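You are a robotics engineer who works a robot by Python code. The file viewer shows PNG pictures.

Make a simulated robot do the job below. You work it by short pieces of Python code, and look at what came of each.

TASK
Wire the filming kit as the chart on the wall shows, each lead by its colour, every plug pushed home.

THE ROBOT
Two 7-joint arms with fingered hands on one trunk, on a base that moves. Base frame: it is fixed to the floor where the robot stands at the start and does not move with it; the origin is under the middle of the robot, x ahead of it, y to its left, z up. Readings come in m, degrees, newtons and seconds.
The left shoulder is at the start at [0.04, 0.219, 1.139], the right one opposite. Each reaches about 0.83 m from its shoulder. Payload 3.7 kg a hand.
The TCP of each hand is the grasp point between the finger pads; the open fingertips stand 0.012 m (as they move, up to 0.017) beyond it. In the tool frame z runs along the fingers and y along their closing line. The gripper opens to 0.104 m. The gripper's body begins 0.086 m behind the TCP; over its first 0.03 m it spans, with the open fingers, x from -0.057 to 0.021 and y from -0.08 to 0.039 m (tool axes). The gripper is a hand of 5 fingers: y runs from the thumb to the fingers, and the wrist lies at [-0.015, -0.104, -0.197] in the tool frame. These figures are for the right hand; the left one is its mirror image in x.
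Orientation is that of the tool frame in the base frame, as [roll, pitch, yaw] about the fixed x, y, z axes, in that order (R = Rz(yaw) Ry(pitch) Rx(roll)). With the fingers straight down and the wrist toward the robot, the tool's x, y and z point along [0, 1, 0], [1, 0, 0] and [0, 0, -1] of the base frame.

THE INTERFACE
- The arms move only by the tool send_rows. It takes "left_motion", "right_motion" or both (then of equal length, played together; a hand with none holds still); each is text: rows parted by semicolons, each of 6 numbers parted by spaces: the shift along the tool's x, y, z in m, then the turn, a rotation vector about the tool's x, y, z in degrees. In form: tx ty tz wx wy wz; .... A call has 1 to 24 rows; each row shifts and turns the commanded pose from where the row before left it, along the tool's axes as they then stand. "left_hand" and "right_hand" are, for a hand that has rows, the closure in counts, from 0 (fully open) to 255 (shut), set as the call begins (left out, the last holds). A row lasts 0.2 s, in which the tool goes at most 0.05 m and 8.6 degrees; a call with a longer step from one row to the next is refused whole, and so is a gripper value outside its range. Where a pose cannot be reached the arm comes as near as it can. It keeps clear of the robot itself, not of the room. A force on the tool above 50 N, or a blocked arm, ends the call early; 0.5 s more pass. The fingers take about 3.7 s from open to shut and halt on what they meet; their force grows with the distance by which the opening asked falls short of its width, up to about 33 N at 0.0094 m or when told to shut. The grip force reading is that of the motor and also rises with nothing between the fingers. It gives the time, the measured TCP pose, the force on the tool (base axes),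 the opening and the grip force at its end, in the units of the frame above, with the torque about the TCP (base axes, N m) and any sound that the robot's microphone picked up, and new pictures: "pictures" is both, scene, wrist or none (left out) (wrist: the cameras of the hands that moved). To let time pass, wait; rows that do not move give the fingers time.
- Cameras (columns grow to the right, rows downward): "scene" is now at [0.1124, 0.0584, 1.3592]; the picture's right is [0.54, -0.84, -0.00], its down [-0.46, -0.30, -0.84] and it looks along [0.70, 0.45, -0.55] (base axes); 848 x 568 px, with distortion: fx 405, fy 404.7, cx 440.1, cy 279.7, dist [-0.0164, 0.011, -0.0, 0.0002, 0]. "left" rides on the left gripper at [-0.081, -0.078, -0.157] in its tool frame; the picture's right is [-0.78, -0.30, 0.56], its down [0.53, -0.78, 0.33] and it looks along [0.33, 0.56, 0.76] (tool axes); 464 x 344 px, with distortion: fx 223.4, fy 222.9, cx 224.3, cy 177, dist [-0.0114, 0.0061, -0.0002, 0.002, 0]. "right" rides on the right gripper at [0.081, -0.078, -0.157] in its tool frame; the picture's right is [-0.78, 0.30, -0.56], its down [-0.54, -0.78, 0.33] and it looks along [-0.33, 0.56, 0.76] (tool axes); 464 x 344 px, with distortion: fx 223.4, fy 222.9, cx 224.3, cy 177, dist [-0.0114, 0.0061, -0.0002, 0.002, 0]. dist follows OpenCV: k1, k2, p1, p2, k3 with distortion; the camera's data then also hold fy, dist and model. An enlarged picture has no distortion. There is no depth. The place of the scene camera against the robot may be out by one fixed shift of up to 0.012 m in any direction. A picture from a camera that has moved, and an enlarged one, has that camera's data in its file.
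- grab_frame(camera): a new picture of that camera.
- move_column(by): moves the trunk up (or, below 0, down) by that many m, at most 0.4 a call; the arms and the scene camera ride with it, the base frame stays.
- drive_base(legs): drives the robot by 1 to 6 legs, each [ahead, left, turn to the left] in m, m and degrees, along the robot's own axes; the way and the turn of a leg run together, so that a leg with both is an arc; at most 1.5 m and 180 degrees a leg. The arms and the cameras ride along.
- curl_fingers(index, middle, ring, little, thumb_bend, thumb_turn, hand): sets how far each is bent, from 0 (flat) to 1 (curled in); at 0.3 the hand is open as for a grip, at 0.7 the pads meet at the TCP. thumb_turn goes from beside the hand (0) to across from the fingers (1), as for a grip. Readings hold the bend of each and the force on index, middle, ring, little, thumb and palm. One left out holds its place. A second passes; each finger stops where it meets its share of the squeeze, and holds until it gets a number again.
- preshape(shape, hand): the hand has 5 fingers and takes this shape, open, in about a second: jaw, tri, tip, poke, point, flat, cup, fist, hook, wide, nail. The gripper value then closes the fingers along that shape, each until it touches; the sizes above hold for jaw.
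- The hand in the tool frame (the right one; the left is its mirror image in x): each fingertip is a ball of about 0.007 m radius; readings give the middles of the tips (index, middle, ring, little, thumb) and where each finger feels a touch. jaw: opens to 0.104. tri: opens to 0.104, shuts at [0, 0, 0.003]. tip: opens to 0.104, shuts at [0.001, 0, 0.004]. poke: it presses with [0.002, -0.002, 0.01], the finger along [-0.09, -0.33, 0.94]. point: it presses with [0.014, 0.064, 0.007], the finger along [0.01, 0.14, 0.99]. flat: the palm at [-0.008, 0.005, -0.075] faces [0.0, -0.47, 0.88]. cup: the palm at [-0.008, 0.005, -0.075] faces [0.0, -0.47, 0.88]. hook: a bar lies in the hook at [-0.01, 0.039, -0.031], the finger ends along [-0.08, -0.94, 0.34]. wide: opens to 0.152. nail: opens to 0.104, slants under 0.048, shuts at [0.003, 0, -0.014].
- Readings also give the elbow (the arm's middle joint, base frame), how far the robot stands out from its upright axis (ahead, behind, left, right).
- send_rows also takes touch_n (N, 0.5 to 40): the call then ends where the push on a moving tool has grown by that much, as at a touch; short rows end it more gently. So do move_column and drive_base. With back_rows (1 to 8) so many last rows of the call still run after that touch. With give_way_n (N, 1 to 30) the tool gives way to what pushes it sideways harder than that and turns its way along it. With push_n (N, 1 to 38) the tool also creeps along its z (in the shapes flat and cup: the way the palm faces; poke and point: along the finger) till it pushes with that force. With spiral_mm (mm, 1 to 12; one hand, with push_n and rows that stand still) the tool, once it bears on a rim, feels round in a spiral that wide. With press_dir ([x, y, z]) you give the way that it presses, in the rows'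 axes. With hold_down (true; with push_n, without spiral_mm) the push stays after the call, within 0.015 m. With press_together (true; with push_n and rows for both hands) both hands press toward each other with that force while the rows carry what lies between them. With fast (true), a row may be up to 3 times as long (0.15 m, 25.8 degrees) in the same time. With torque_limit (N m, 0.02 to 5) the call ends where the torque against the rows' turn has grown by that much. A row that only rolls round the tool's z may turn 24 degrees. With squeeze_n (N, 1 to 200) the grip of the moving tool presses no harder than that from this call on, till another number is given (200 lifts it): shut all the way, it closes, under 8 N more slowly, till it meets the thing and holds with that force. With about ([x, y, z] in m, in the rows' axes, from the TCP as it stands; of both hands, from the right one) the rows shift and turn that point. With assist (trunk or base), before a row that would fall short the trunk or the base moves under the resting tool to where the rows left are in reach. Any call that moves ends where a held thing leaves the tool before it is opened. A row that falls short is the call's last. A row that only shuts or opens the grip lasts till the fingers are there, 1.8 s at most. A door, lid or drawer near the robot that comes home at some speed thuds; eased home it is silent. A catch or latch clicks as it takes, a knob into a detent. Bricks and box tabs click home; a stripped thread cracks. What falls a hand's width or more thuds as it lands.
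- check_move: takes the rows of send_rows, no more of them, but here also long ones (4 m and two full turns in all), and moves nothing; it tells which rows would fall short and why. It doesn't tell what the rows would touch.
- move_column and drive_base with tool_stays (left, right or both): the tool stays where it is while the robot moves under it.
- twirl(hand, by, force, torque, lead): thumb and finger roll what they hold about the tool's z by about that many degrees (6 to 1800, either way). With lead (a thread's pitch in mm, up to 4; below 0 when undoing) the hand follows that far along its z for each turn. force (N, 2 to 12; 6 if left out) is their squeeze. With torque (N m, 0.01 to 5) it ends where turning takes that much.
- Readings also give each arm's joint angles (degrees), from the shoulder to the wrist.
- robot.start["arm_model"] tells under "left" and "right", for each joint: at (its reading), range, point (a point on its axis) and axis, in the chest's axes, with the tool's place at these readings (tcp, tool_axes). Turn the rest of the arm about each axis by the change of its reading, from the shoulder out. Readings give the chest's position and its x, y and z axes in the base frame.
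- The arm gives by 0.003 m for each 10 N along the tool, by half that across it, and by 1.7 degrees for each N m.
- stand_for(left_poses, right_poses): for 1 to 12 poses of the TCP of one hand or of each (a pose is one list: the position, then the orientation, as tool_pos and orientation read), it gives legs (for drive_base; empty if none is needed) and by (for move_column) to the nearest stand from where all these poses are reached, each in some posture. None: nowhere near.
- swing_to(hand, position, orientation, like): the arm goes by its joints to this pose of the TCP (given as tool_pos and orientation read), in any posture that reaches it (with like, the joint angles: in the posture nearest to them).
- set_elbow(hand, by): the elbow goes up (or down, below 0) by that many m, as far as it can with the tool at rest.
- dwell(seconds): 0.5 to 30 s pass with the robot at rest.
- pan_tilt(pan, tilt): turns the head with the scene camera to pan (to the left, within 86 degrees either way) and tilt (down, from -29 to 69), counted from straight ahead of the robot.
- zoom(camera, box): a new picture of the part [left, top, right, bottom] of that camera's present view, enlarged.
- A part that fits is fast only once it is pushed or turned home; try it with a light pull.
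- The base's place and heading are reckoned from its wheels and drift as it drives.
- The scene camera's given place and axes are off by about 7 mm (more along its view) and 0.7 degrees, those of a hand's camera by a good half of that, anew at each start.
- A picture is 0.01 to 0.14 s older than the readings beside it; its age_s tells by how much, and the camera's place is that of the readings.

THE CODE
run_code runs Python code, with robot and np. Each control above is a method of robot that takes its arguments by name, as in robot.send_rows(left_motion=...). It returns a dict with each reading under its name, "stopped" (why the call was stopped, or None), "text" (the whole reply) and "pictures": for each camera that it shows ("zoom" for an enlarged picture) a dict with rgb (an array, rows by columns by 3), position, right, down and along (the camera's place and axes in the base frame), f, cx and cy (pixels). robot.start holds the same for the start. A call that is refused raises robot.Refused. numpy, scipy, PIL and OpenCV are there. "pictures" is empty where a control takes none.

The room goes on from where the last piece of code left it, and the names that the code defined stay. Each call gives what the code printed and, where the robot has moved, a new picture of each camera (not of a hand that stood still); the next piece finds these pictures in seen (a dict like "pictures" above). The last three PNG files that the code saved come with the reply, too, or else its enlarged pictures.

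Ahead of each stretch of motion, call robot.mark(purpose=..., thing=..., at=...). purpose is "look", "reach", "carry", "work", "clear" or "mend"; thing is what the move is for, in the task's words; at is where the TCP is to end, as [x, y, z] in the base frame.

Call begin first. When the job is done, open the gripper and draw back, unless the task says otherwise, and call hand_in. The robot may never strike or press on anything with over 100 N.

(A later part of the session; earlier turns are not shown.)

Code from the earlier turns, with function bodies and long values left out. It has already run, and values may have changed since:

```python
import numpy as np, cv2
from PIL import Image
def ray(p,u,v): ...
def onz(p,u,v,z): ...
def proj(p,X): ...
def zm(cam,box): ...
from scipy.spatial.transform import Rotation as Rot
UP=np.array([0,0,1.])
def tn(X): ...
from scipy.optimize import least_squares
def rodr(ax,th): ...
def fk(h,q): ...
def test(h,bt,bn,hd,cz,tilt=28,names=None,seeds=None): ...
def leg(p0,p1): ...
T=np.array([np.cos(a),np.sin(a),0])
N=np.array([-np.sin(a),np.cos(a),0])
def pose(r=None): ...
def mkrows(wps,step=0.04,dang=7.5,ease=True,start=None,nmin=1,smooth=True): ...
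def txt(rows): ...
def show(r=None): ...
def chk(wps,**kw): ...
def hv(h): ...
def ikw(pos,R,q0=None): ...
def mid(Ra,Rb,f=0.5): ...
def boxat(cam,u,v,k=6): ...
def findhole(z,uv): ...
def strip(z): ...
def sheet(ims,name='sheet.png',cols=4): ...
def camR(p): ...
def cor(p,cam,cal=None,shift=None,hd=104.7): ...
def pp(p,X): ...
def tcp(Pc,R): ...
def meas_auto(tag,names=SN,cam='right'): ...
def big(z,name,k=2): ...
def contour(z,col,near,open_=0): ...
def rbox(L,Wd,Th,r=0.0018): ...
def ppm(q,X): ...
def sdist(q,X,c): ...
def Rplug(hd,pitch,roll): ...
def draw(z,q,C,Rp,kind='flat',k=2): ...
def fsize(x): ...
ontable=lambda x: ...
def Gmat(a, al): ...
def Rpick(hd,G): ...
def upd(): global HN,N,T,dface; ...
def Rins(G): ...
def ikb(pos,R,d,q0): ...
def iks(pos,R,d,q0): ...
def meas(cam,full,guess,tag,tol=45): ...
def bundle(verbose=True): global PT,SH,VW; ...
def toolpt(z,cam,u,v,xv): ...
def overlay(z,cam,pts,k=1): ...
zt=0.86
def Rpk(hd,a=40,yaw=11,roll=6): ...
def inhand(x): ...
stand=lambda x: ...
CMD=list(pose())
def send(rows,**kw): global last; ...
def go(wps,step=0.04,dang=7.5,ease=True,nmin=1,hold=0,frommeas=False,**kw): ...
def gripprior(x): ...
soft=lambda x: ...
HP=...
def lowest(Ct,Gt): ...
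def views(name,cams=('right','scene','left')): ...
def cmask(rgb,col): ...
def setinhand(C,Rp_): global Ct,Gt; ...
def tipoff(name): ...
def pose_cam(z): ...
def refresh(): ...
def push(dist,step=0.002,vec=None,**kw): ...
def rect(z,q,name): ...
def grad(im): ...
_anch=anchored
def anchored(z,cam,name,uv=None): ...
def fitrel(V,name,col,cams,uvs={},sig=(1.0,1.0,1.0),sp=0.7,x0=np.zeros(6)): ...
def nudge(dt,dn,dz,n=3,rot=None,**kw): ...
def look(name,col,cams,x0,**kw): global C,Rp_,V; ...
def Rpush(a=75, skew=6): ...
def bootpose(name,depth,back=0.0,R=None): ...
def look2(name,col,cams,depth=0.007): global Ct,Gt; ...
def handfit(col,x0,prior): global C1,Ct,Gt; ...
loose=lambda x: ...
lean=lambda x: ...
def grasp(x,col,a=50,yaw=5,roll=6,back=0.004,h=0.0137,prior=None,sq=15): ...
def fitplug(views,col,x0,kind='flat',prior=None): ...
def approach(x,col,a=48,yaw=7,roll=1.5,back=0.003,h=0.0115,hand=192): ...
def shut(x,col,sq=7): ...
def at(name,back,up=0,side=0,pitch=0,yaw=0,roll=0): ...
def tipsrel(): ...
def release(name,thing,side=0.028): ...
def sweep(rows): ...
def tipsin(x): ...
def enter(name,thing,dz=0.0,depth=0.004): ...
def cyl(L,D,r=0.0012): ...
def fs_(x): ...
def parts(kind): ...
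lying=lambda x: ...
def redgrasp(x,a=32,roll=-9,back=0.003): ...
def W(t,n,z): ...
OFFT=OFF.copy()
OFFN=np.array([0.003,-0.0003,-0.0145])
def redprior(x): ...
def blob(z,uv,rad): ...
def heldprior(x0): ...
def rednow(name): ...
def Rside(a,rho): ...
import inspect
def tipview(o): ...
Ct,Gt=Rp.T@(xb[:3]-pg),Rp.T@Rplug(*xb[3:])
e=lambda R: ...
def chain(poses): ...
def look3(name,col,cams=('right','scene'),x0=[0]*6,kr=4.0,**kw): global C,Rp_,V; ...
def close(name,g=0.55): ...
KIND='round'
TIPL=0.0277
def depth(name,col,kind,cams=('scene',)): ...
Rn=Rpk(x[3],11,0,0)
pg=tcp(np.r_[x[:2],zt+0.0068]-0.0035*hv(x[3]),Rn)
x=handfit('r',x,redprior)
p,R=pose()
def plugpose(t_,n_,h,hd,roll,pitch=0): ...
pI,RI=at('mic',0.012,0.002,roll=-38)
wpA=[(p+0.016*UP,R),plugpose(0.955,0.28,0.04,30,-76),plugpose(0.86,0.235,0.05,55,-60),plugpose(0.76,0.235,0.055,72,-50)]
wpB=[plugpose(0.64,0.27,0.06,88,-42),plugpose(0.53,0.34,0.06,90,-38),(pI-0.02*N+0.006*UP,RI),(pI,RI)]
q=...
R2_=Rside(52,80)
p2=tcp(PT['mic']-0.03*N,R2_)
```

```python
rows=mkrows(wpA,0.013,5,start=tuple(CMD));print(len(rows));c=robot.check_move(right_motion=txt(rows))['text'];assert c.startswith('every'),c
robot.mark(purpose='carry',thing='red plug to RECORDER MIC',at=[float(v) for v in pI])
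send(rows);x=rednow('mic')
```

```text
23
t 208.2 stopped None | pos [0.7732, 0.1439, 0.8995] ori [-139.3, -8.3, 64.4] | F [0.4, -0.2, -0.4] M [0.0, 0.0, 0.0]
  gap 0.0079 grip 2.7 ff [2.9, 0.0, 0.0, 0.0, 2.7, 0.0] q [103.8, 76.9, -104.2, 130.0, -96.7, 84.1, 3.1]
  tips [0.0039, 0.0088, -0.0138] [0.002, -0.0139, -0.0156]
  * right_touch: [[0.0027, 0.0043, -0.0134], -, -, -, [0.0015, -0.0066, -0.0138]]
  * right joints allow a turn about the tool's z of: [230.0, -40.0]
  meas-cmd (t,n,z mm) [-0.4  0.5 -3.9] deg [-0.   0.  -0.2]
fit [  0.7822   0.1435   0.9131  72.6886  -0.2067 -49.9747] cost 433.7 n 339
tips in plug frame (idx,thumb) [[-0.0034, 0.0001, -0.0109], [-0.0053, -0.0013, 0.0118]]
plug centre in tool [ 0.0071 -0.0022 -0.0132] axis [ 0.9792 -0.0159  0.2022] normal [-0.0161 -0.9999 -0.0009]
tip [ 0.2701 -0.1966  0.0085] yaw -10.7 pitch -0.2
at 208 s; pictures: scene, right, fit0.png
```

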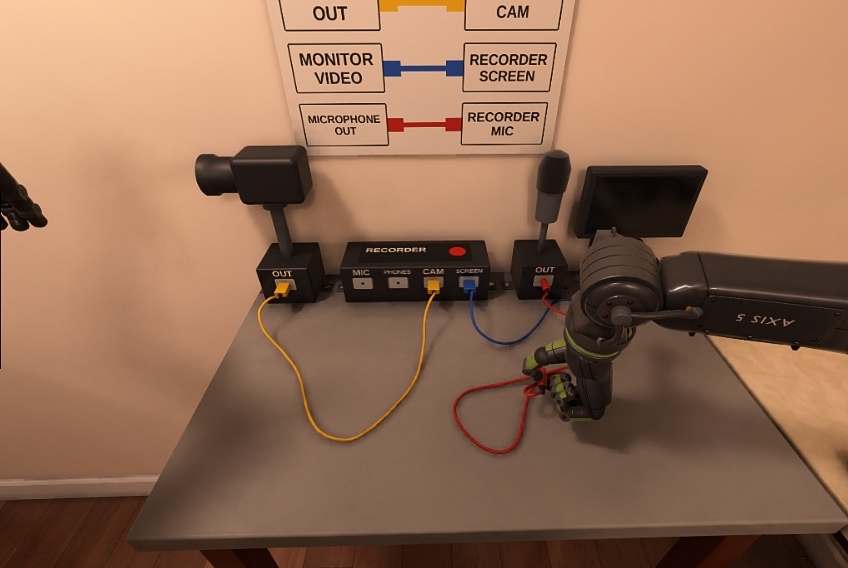

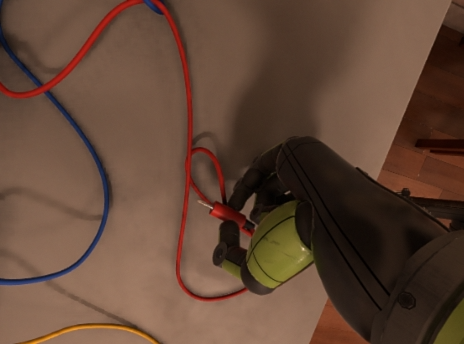

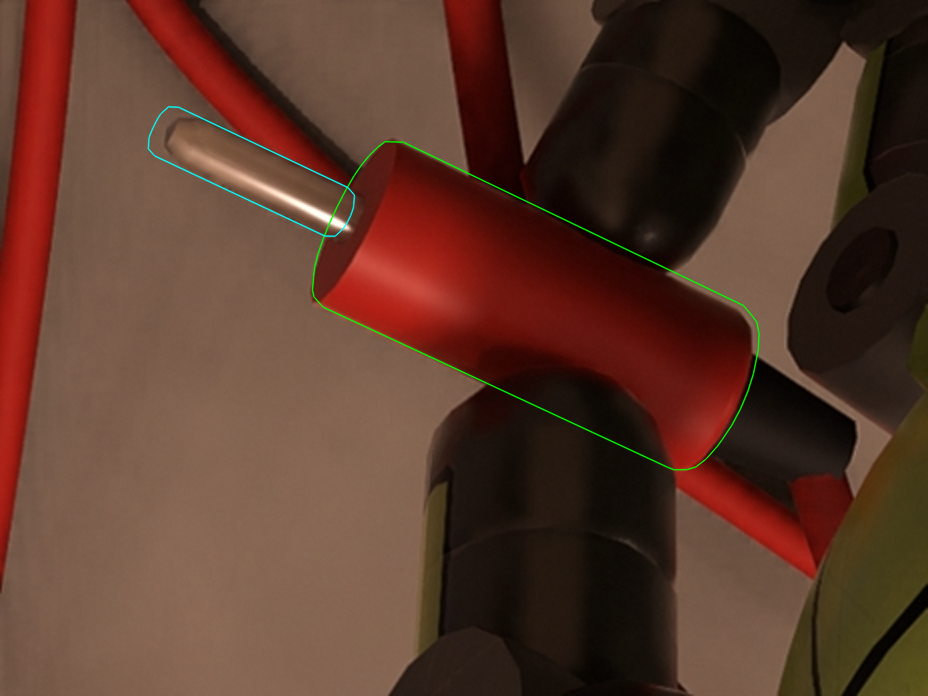

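```python
big(zm('scene',[440,330,640,464]),'a.png',1);big(zm('right',[130,110,290,229]),'b.png',2)
```

```text
at 208 s; pictures: a.png, b.png
```

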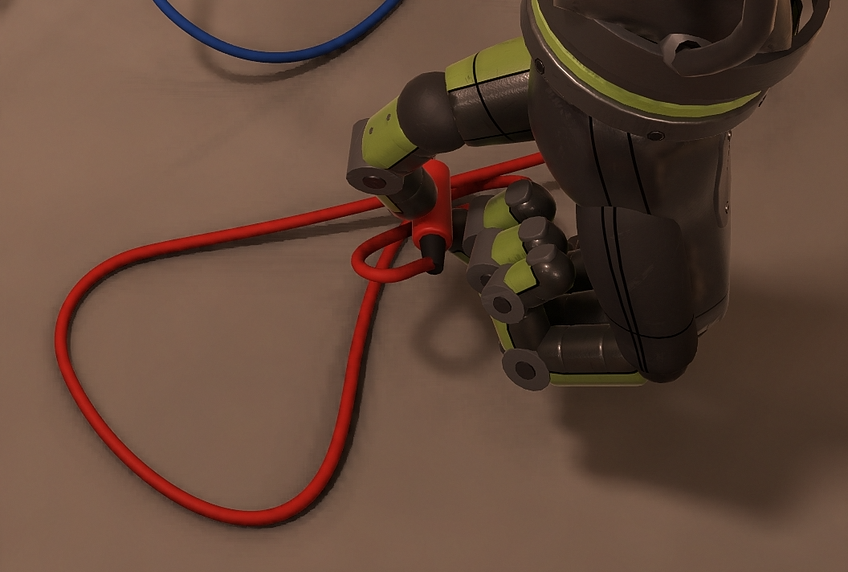

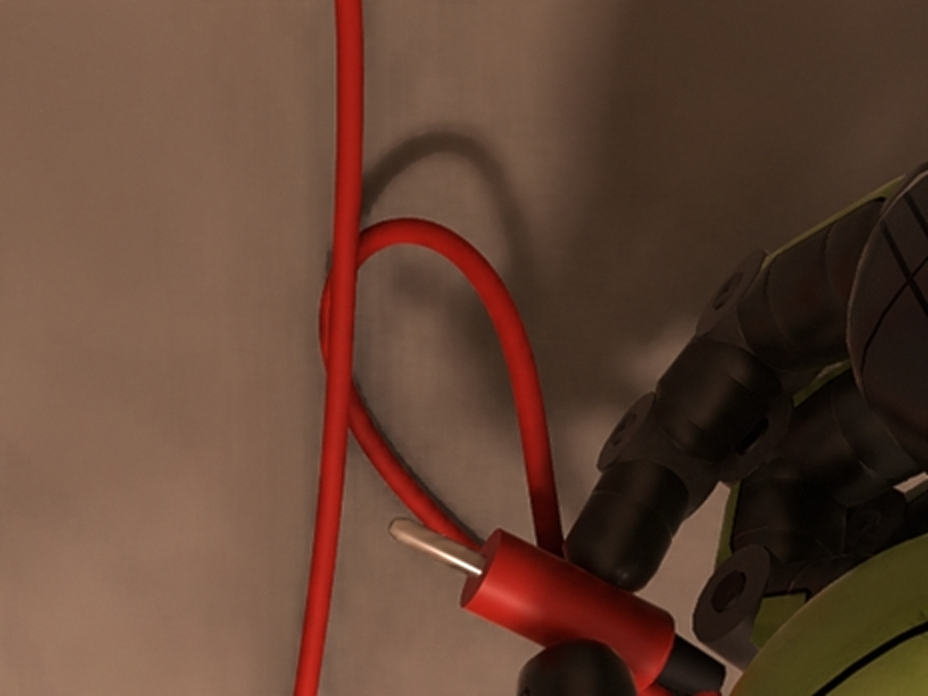

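```python
pI,RI=at('mic',0.012,0.003,roll=-38)
wpB=[plugpose(0.65,0.25,0.06,84,-42),plugpose(0.54,0.325,0.062,88,-38),(pI-0.022*N+0.006*UP+0.003*T,RI),(pI,RI)]
rows=mkrows(wpB,0.0158,5,start=tuple(CMD));print(len(rows));c=robot.check_move(right_motion=txt(rows))['text'];assert c.startswith('every'),c
send(rows);x=rednow('mic');o=views('mic',('scene','left'))
```

```text
24
t 213.3 stopped None | pos [0.5289, 0.3519, 0.893] ori [-127.9, -6.3, 73.8] | F [-0.2, -1.3, 0.0] M [0.0, -0.03, -0.01]
  gap 0.0078 grip 3.2 ff [2.7, 0.0, 0.1, 0.1, 2.7, 0.0] q [93.1, 25.7, -98.9, 64.9, -84.7, 67.9, -21.3]
  tips [0.0039, 0.0088, -0.0138] [0.002, -0.0139, -0.0156]
  * right_touch: [[0.0028, 0.0038, -0.0132], -, -, -, [0.0019, -0.0071, -0.0143]]
  * right joints allow a turn about the tool's z of: [60.0, -80.0]
  meas-cmd (t,n,z mm) [-0.7 -2.2 -4.1] deg [-0.2 -0.5  0.2]
fit [  0.5371   0.3538   0.9034  77.4201  -0.4138 -38.4621] cost 180.8 n 202
tips in plug frame (idx,thumb) [[-0.0011, -0.0026, -0.0119], [-0.0045, -0.0043, 0.0106]]
plug centre in tool [ 0.0054 -0.003  -0.0109] axis [0.9916 0.0546 0.1171] normal [ 0.0539 -0.9985  0.0096]
tip [ 0.0001 -0.0158 -0.0013] yaw -5.9 pitch -0.4
at 213 s; pictures: scene, right, fit0.png, v_scene.png, v_left.png
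```

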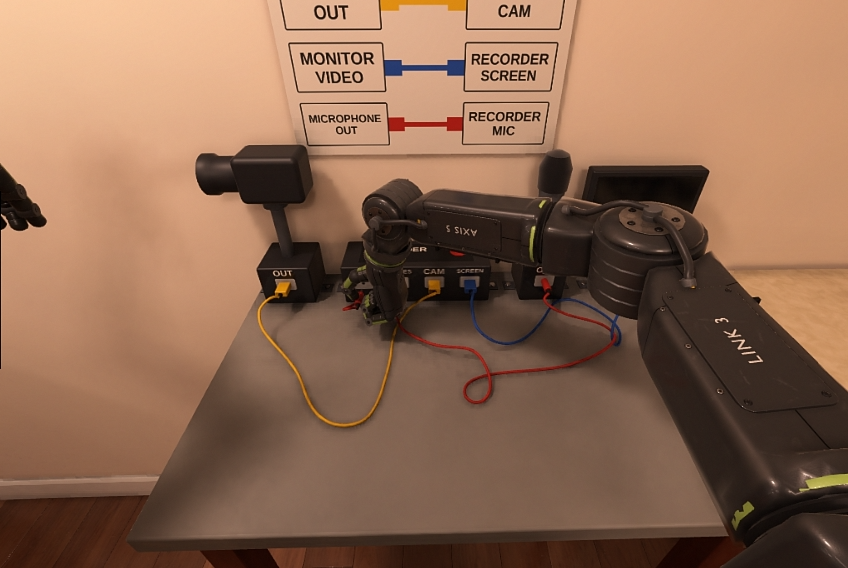

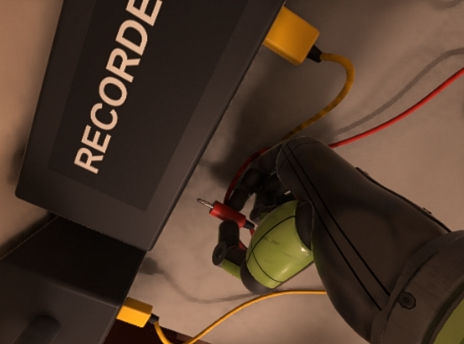

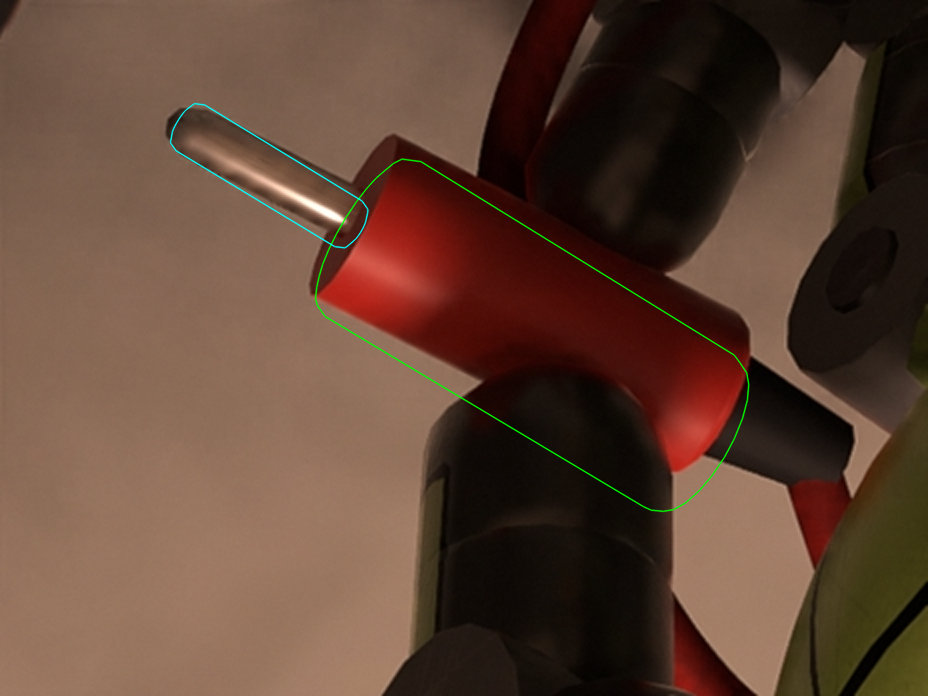

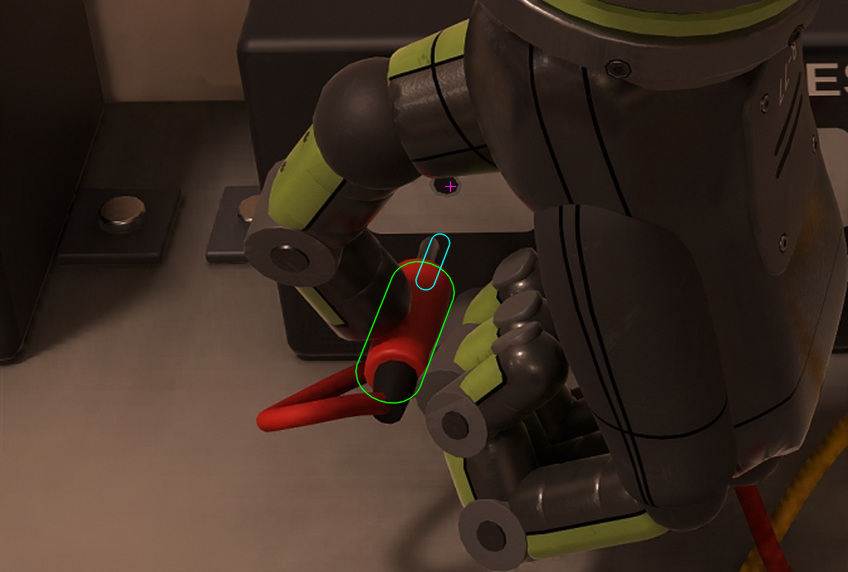

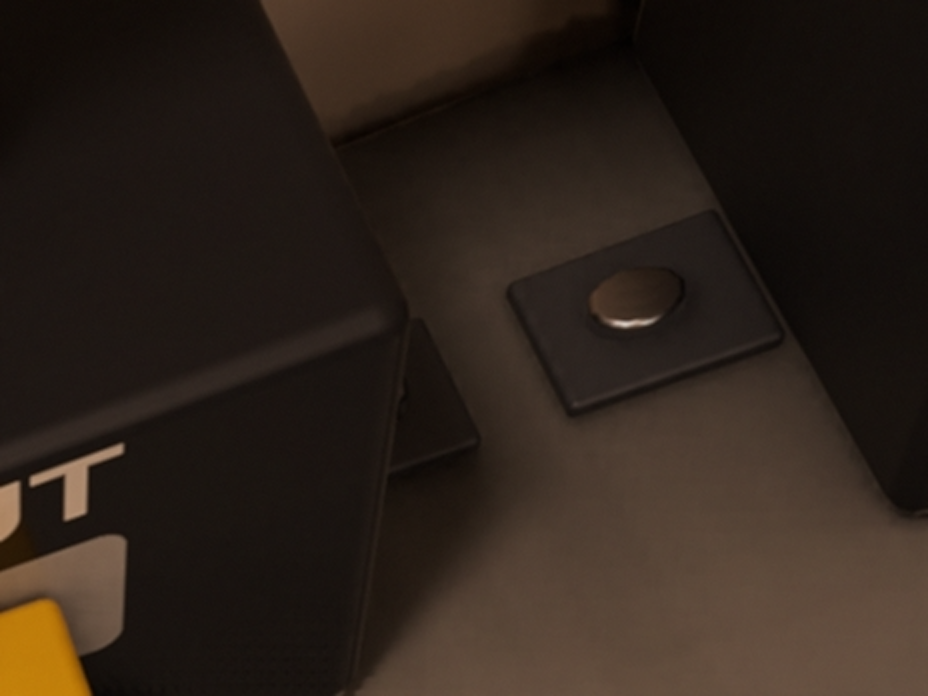

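```python
big(zm('scene',[320,250,480,357]),'a.png',1);big(zm('right',[200,30,400,178]),'b.png',2)
full=robot.grab_frame(camera='scene')['pictures']['scene'];u,v=proj(cor(full,'scene'),PT['mic']-0.022*N)[0]
zs=zm('scene',boxat('scene',u,v,16));Image.fromarray((255*(cv2.resize(zs['rgb'],None,fx=2,fy=2,interpolation=cv2.INTER_CUBIC)/255.)**0.6).astype(np.uint8)).save('c.png')
```

```text
at 213 s; pictures: a.png, b.png, c.png
```

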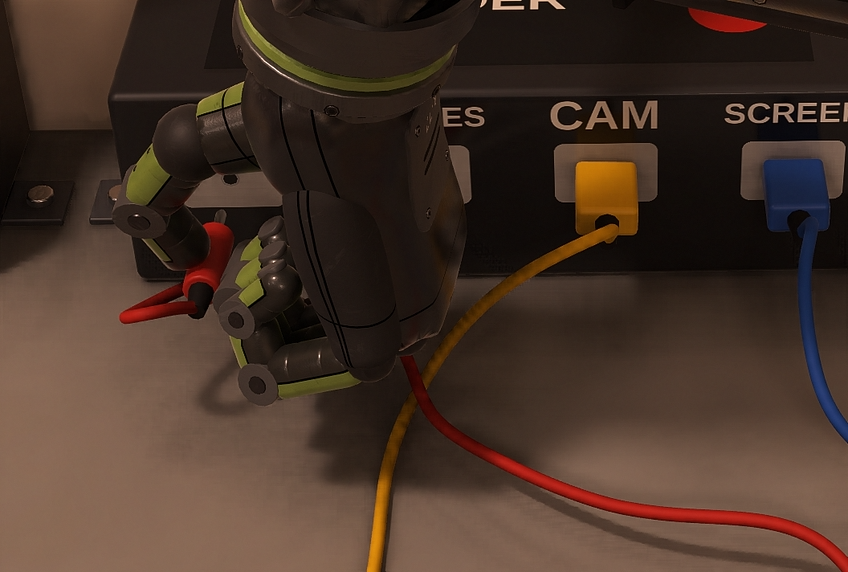

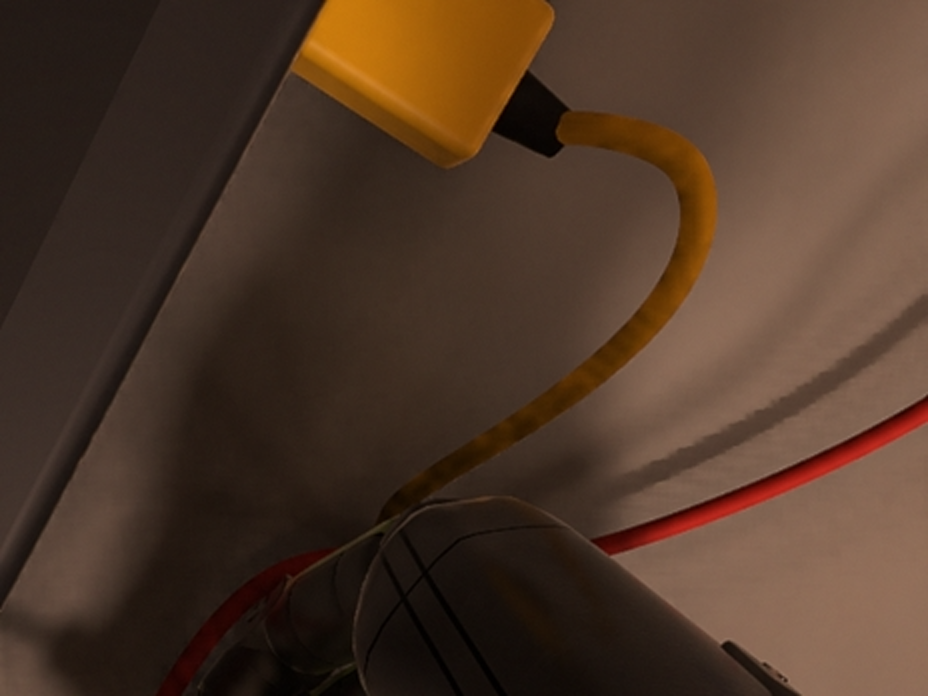

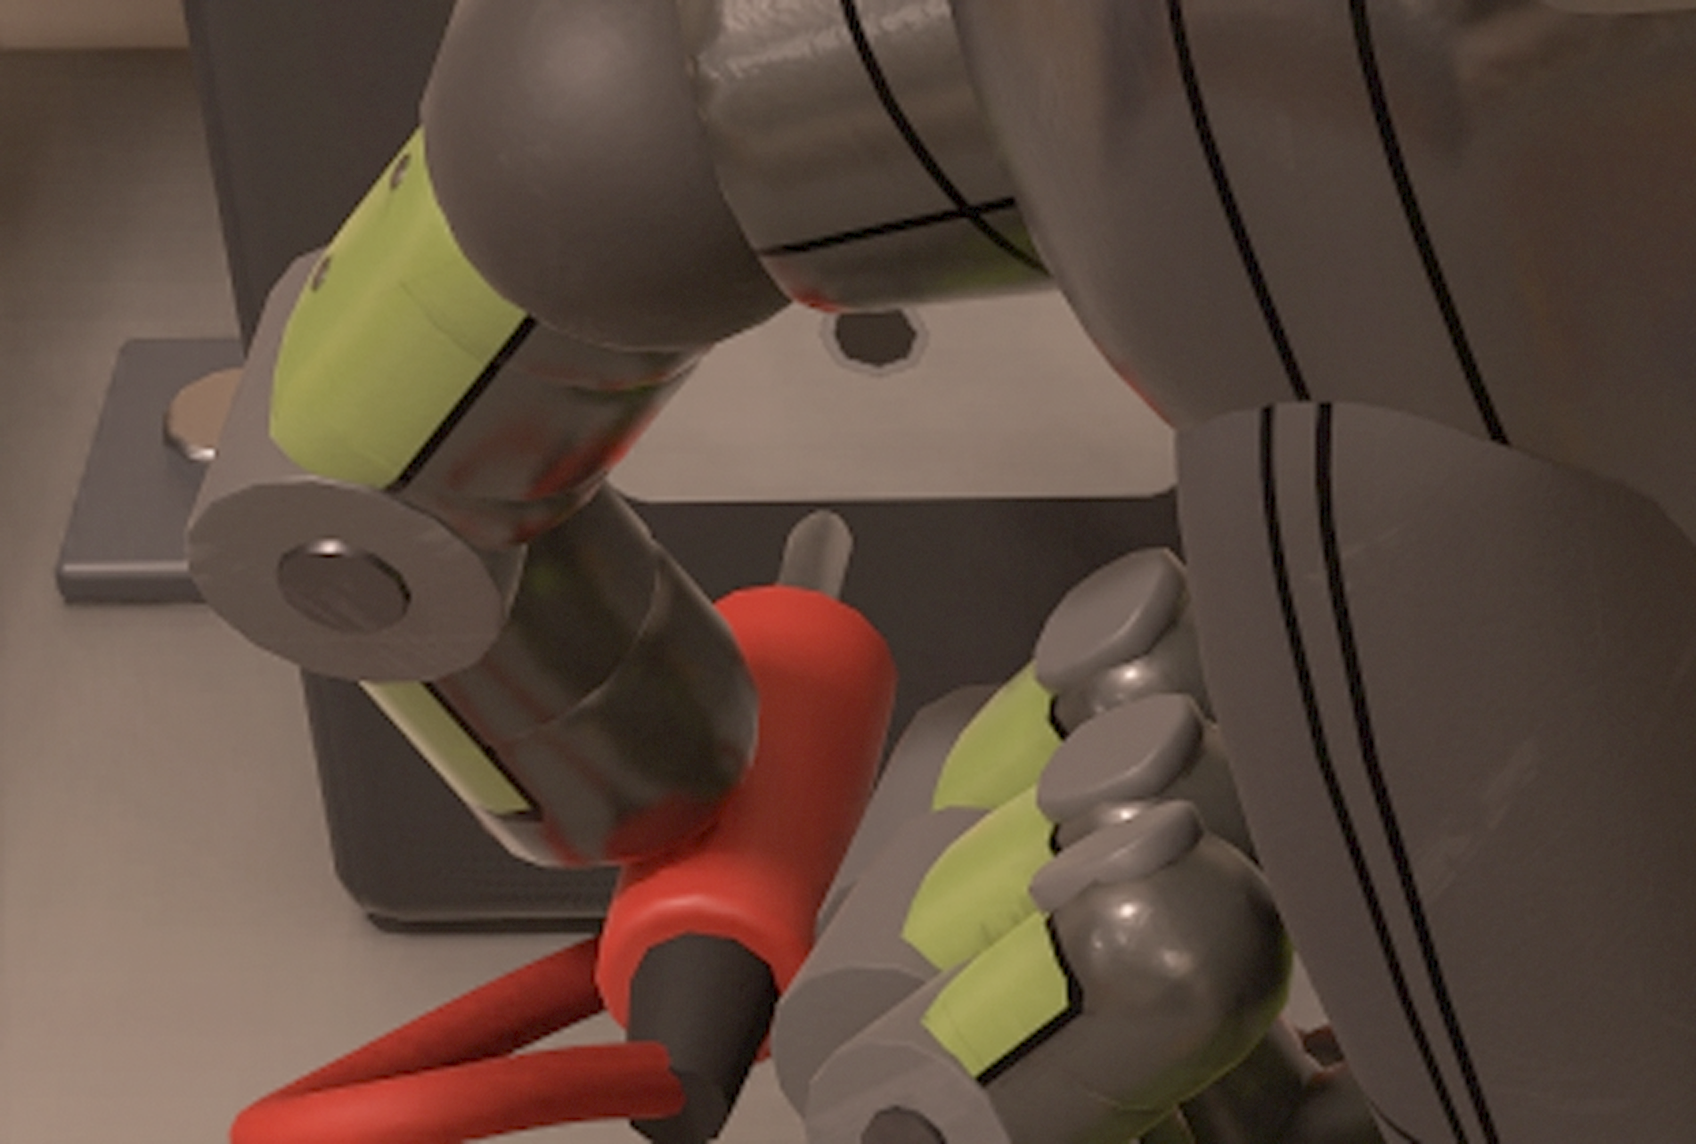

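```python
ax=np.array([0.9792,-0.0159,0.2022]);ax/=np.linalg.norm(ax);nz=np.array([-0.0161,-0.9999,-0.0009]);nz-=ax*(ax@nz);nz/=np.linalg.norm(nz)
Ct=np.array([0.0071,-0.0022,-0.0132]);Gt=np.stack([ax,np.cross(nz,ax),nz],1)
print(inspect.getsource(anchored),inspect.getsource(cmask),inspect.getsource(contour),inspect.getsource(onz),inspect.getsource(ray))
refresh();p,R=pose();print('kinematic tip',tipoff('mic'))
zh=zm('right',[150,160,266,246]);q=cor(zh,'right');g=zh['rgb'].astype(float).mean(2)
E=[]
for v in range(20,330,30):
    row=g[v];u=int(np.argmax(row[3:230]-row[:227]))+1.5;E.append((u,v))
    d=np.array(q['along'])+np.array(q['right'])*(u-q['cx'])/q['f']+np.array(q['down'])*(v-q['cy'])/q['f'];X=q['position']+d*(0.938-q['position'][2])/d[2];print((u,v),tn(X-PT['mic']))
im=draw(zh,q,p+R@Ct,R@Gt,KIND,2)
for u,v in E: cv2.circle(im,(int(u*2),v*2),3,(255,0,255),1)
Image.fromarray(im).save('a.png')
qs=cor(zs,'scene');print(pp(qs,PT['mic']));Image.fromarray(draw(zs,qs,p+R@Ct,R@Gt,KIND,2)).save('b.png')
```

```text
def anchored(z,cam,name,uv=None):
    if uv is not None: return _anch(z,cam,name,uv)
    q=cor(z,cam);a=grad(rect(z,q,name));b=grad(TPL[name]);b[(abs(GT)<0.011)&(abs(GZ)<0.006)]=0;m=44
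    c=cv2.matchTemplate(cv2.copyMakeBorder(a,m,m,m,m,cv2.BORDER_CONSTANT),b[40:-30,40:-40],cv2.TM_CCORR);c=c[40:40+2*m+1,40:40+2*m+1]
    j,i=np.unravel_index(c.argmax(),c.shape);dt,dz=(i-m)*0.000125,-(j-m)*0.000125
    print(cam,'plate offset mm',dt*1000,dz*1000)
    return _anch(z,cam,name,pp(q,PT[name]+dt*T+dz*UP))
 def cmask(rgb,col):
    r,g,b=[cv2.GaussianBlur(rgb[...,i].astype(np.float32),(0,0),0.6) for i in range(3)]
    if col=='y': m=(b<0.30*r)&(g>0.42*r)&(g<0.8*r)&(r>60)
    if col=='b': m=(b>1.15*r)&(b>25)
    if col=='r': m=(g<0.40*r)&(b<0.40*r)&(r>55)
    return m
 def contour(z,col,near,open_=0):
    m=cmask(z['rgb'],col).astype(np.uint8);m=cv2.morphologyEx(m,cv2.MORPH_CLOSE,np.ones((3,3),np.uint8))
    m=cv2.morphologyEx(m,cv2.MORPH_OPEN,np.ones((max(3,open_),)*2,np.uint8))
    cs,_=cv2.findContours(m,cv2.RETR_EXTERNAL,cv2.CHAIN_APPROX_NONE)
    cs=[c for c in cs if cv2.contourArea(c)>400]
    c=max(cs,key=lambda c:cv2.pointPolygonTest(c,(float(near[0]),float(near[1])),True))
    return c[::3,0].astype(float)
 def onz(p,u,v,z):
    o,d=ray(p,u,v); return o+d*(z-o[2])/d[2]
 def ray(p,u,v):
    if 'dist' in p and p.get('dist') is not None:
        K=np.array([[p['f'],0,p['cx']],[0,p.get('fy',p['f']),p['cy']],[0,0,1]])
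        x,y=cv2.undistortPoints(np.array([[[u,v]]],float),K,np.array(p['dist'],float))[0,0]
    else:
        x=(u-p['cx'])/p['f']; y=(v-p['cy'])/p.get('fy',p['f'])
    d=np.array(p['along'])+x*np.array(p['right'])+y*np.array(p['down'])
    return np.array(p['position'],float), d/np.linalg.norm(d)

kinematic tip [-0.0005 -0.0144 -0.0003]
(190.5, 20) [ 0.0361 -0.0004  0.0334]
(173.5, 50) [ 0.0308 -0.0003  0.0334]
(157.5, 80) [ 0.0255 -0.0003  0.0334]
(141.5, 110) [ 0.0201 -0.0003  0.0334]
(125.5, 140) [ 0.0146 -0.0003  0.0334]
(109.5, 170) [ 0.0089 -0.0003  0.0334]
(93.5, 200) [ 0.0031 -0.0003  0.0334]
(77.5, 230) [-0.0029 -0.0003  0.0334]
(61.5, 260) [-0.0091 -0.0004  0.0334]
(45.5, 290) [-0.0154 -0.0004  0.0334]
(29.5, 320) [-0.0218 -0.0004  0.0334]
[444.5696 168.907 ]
at 213 s; pictures: a.png, b.png
```

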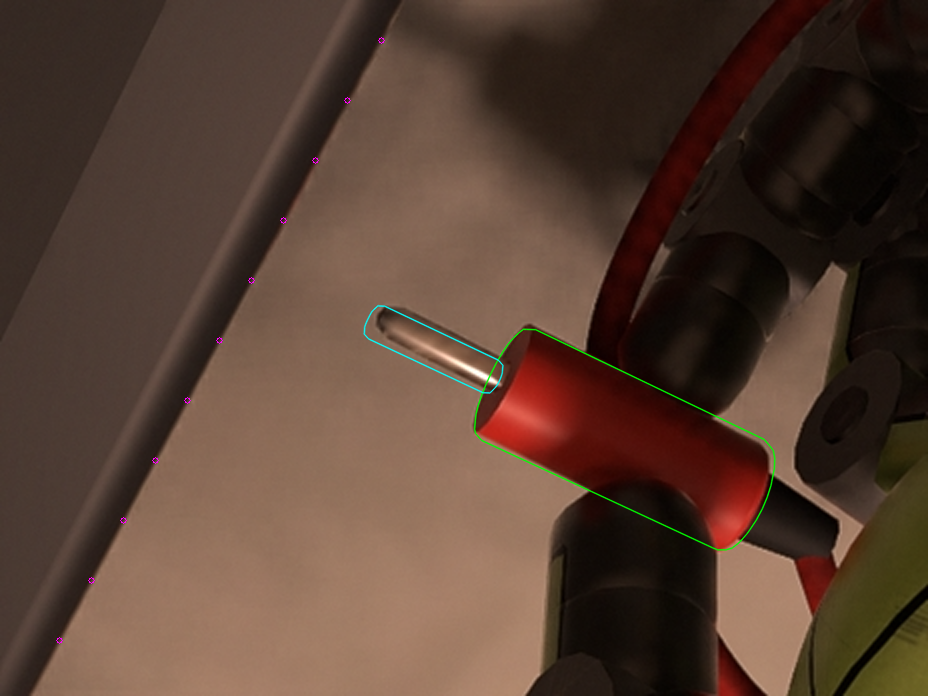

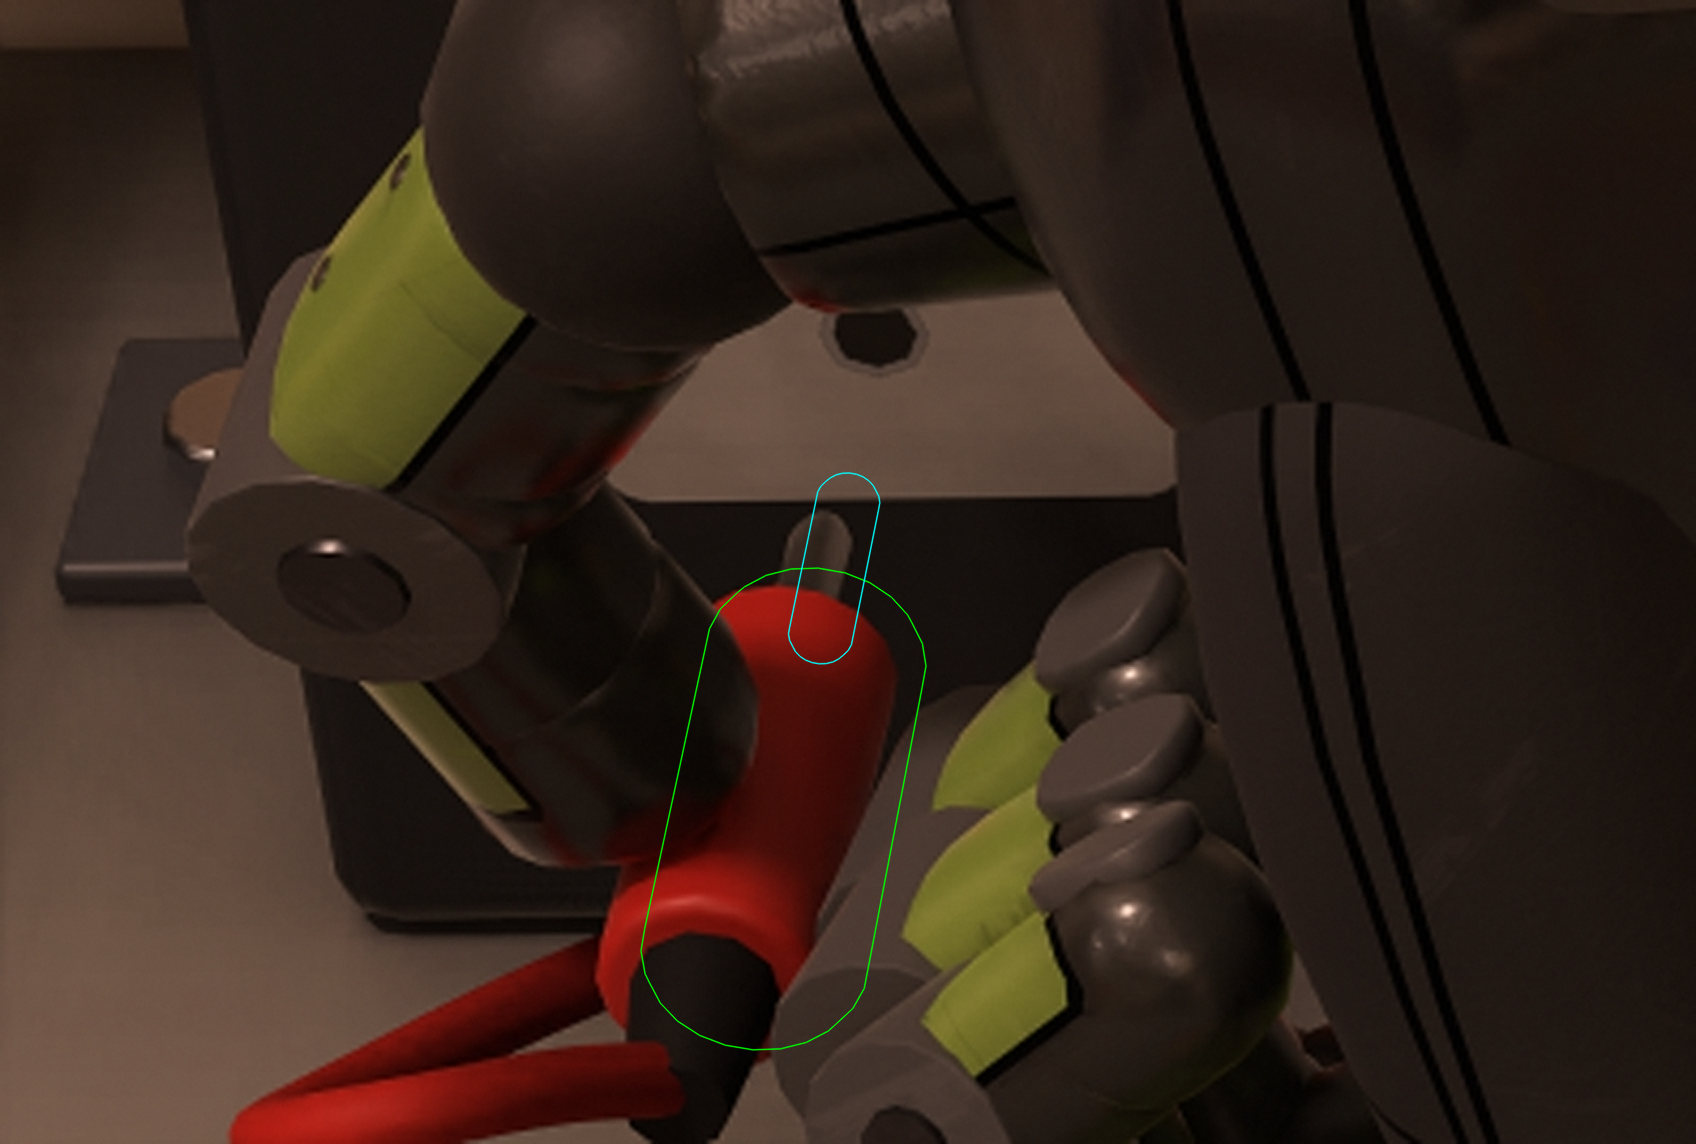

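```python
_cm=cmask
def cmask(rgb,col):
    if col!='r': return _cm(rgb,col)
    r,g,b=[cv2.GaussianBlur(rgb[...,i].astype(np.float32),(0,0),0.8) for i in range(3)]
    return (g<0.40*r)&(b<0.40*r)&(r>34)
qa=_anch(zs,'scene','mic',(437.3,167.3));qh=cor(zh,'right')
def tri2(a,b):
    A=np.zeros((3,3));B=np.zeros(3);L=[ray(*a),ray(*b)]
    for o_,d in L: M=np.eye(3)-np.outer(d,d);A+=M;B+=M@o_
    X=np.linalg.solve(A,B);return X,[round(float(np.linalg.norm(np.cross(X-o_,d))*1000),2) for o_,d in L]
X,er=tri2((qa,410,271),(qh,196,161.5));print('pin end ball',tn(X-PT['mic'])*1000,er)
def fit2(VV,name):
    p,R=pose();C0=p+R@Ct;R0_=R@Gt;B=parts(KIND)[0];F=np.stack([T,N,UP],1)
    cs=[contour(z,'r',pp(q,C0),op) for z,q,op in VV]
    def f(x):
        X=B@(Rot.from_rotvec(F@x[3:],degrees=True).as_matrix()@R0_).T+C0+F@x[:3]/1000;d=np.concatenate([sdist(q,X,c) for (z,q,op),c in zip(VV,cs)])
        return np.r_[np.where(d>0,1.5,-1)*fs*np.sqrt(d**2/(fs**2+d**2)),x[:3]/2,3*x[3:]/np.array([4,0.1,4])]
    x=np.zeros(6)
    for fs in (12,6,3,1.5): x=least_squares(f,x).x
    C=C0+F@x[:3]/1000;Rq=Rot.from_rotvec(F@x[3:],degrees=True).as_matrix()@R0_
    for i,(z,q,op) in enumerate(VV): Image.fromarray(draw(z,q,C,Rq,KIND,2 if i else 1)).save(f'g{i}.png')
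    print(x.round(1),'tip',tn(C+Rq[:,0]*TIPL-PT[name])*1000,'ypr',Rot.from_matrix(Rq).as_euler('ZYX',degrees=True)*[1,-1,1]-[HN,0,0]);return C,Rq
C,Rp_=fit2([(zs,qa,5),(zh,qh,5)],'mic')
```

```text
pin end ball [ -1.0412 -16.4142  -2.3179] [0.17, 0.17]
[-1.9 -1.1 -0.9  3.6  0.  -7.1] tip [  0.9475 -15.7367   0.4787] ypr [ -6.6404   3.2953 -38.2739]
at 213 s; pictures: g0.png, g1.png
```

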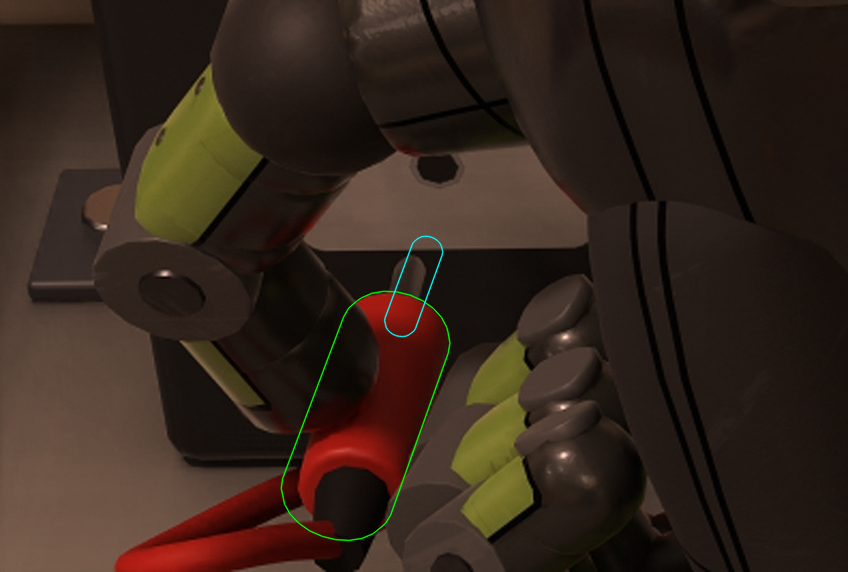

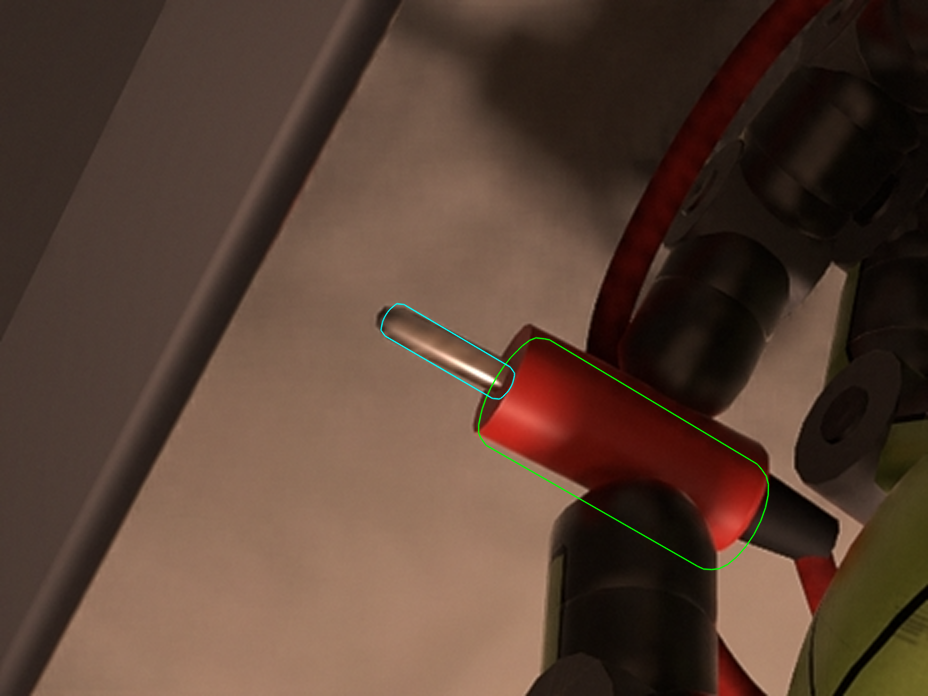

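```python
Xr,er=tri2((qa,708/2,985/2),(qh,746/2,499/2));print('rear',tn(Xr-PT['mic'])*1000,er)
Xf,er=tri2((qa,789/2,678/2),(qh,502/2,378/2));print('front',tn(Xf-PT['mic'])*1000,er)
d=tn(X-Xr);print(np.linalg.norm(d),'yaw',np.degrees(np.arctan2(-d[0],d[1])),'pitch',np.degrees(np.arctan2(d[2],d[1])))
Rp_=Rplug(HN+np.degrees(np.arctan2(-d[0],d[1])),np.degrees(np.arctan2(d[2],d[1])),-38);C=X-Rp_[:,0]*(TIPL-0.0015)
Image.fromarray(draw(zs,qa,C,Rp_,KIND,2)).save('g0.png');Image.fromarray(draw(zh,qh,C,Rp_,KIND,2)).save('g1.png')
```

```text
rear [ -1.3507 -56.7187  -1.1341] [0.38, 0.38]
front [ -1.1781 -28.7157  -2.271 ] [0.11, 0.11]
0.04032306209016752 yaw -0.4399399243209764 pitch -1.6823603161789435
at 213 s; pictures: g0.png, g1.png
```

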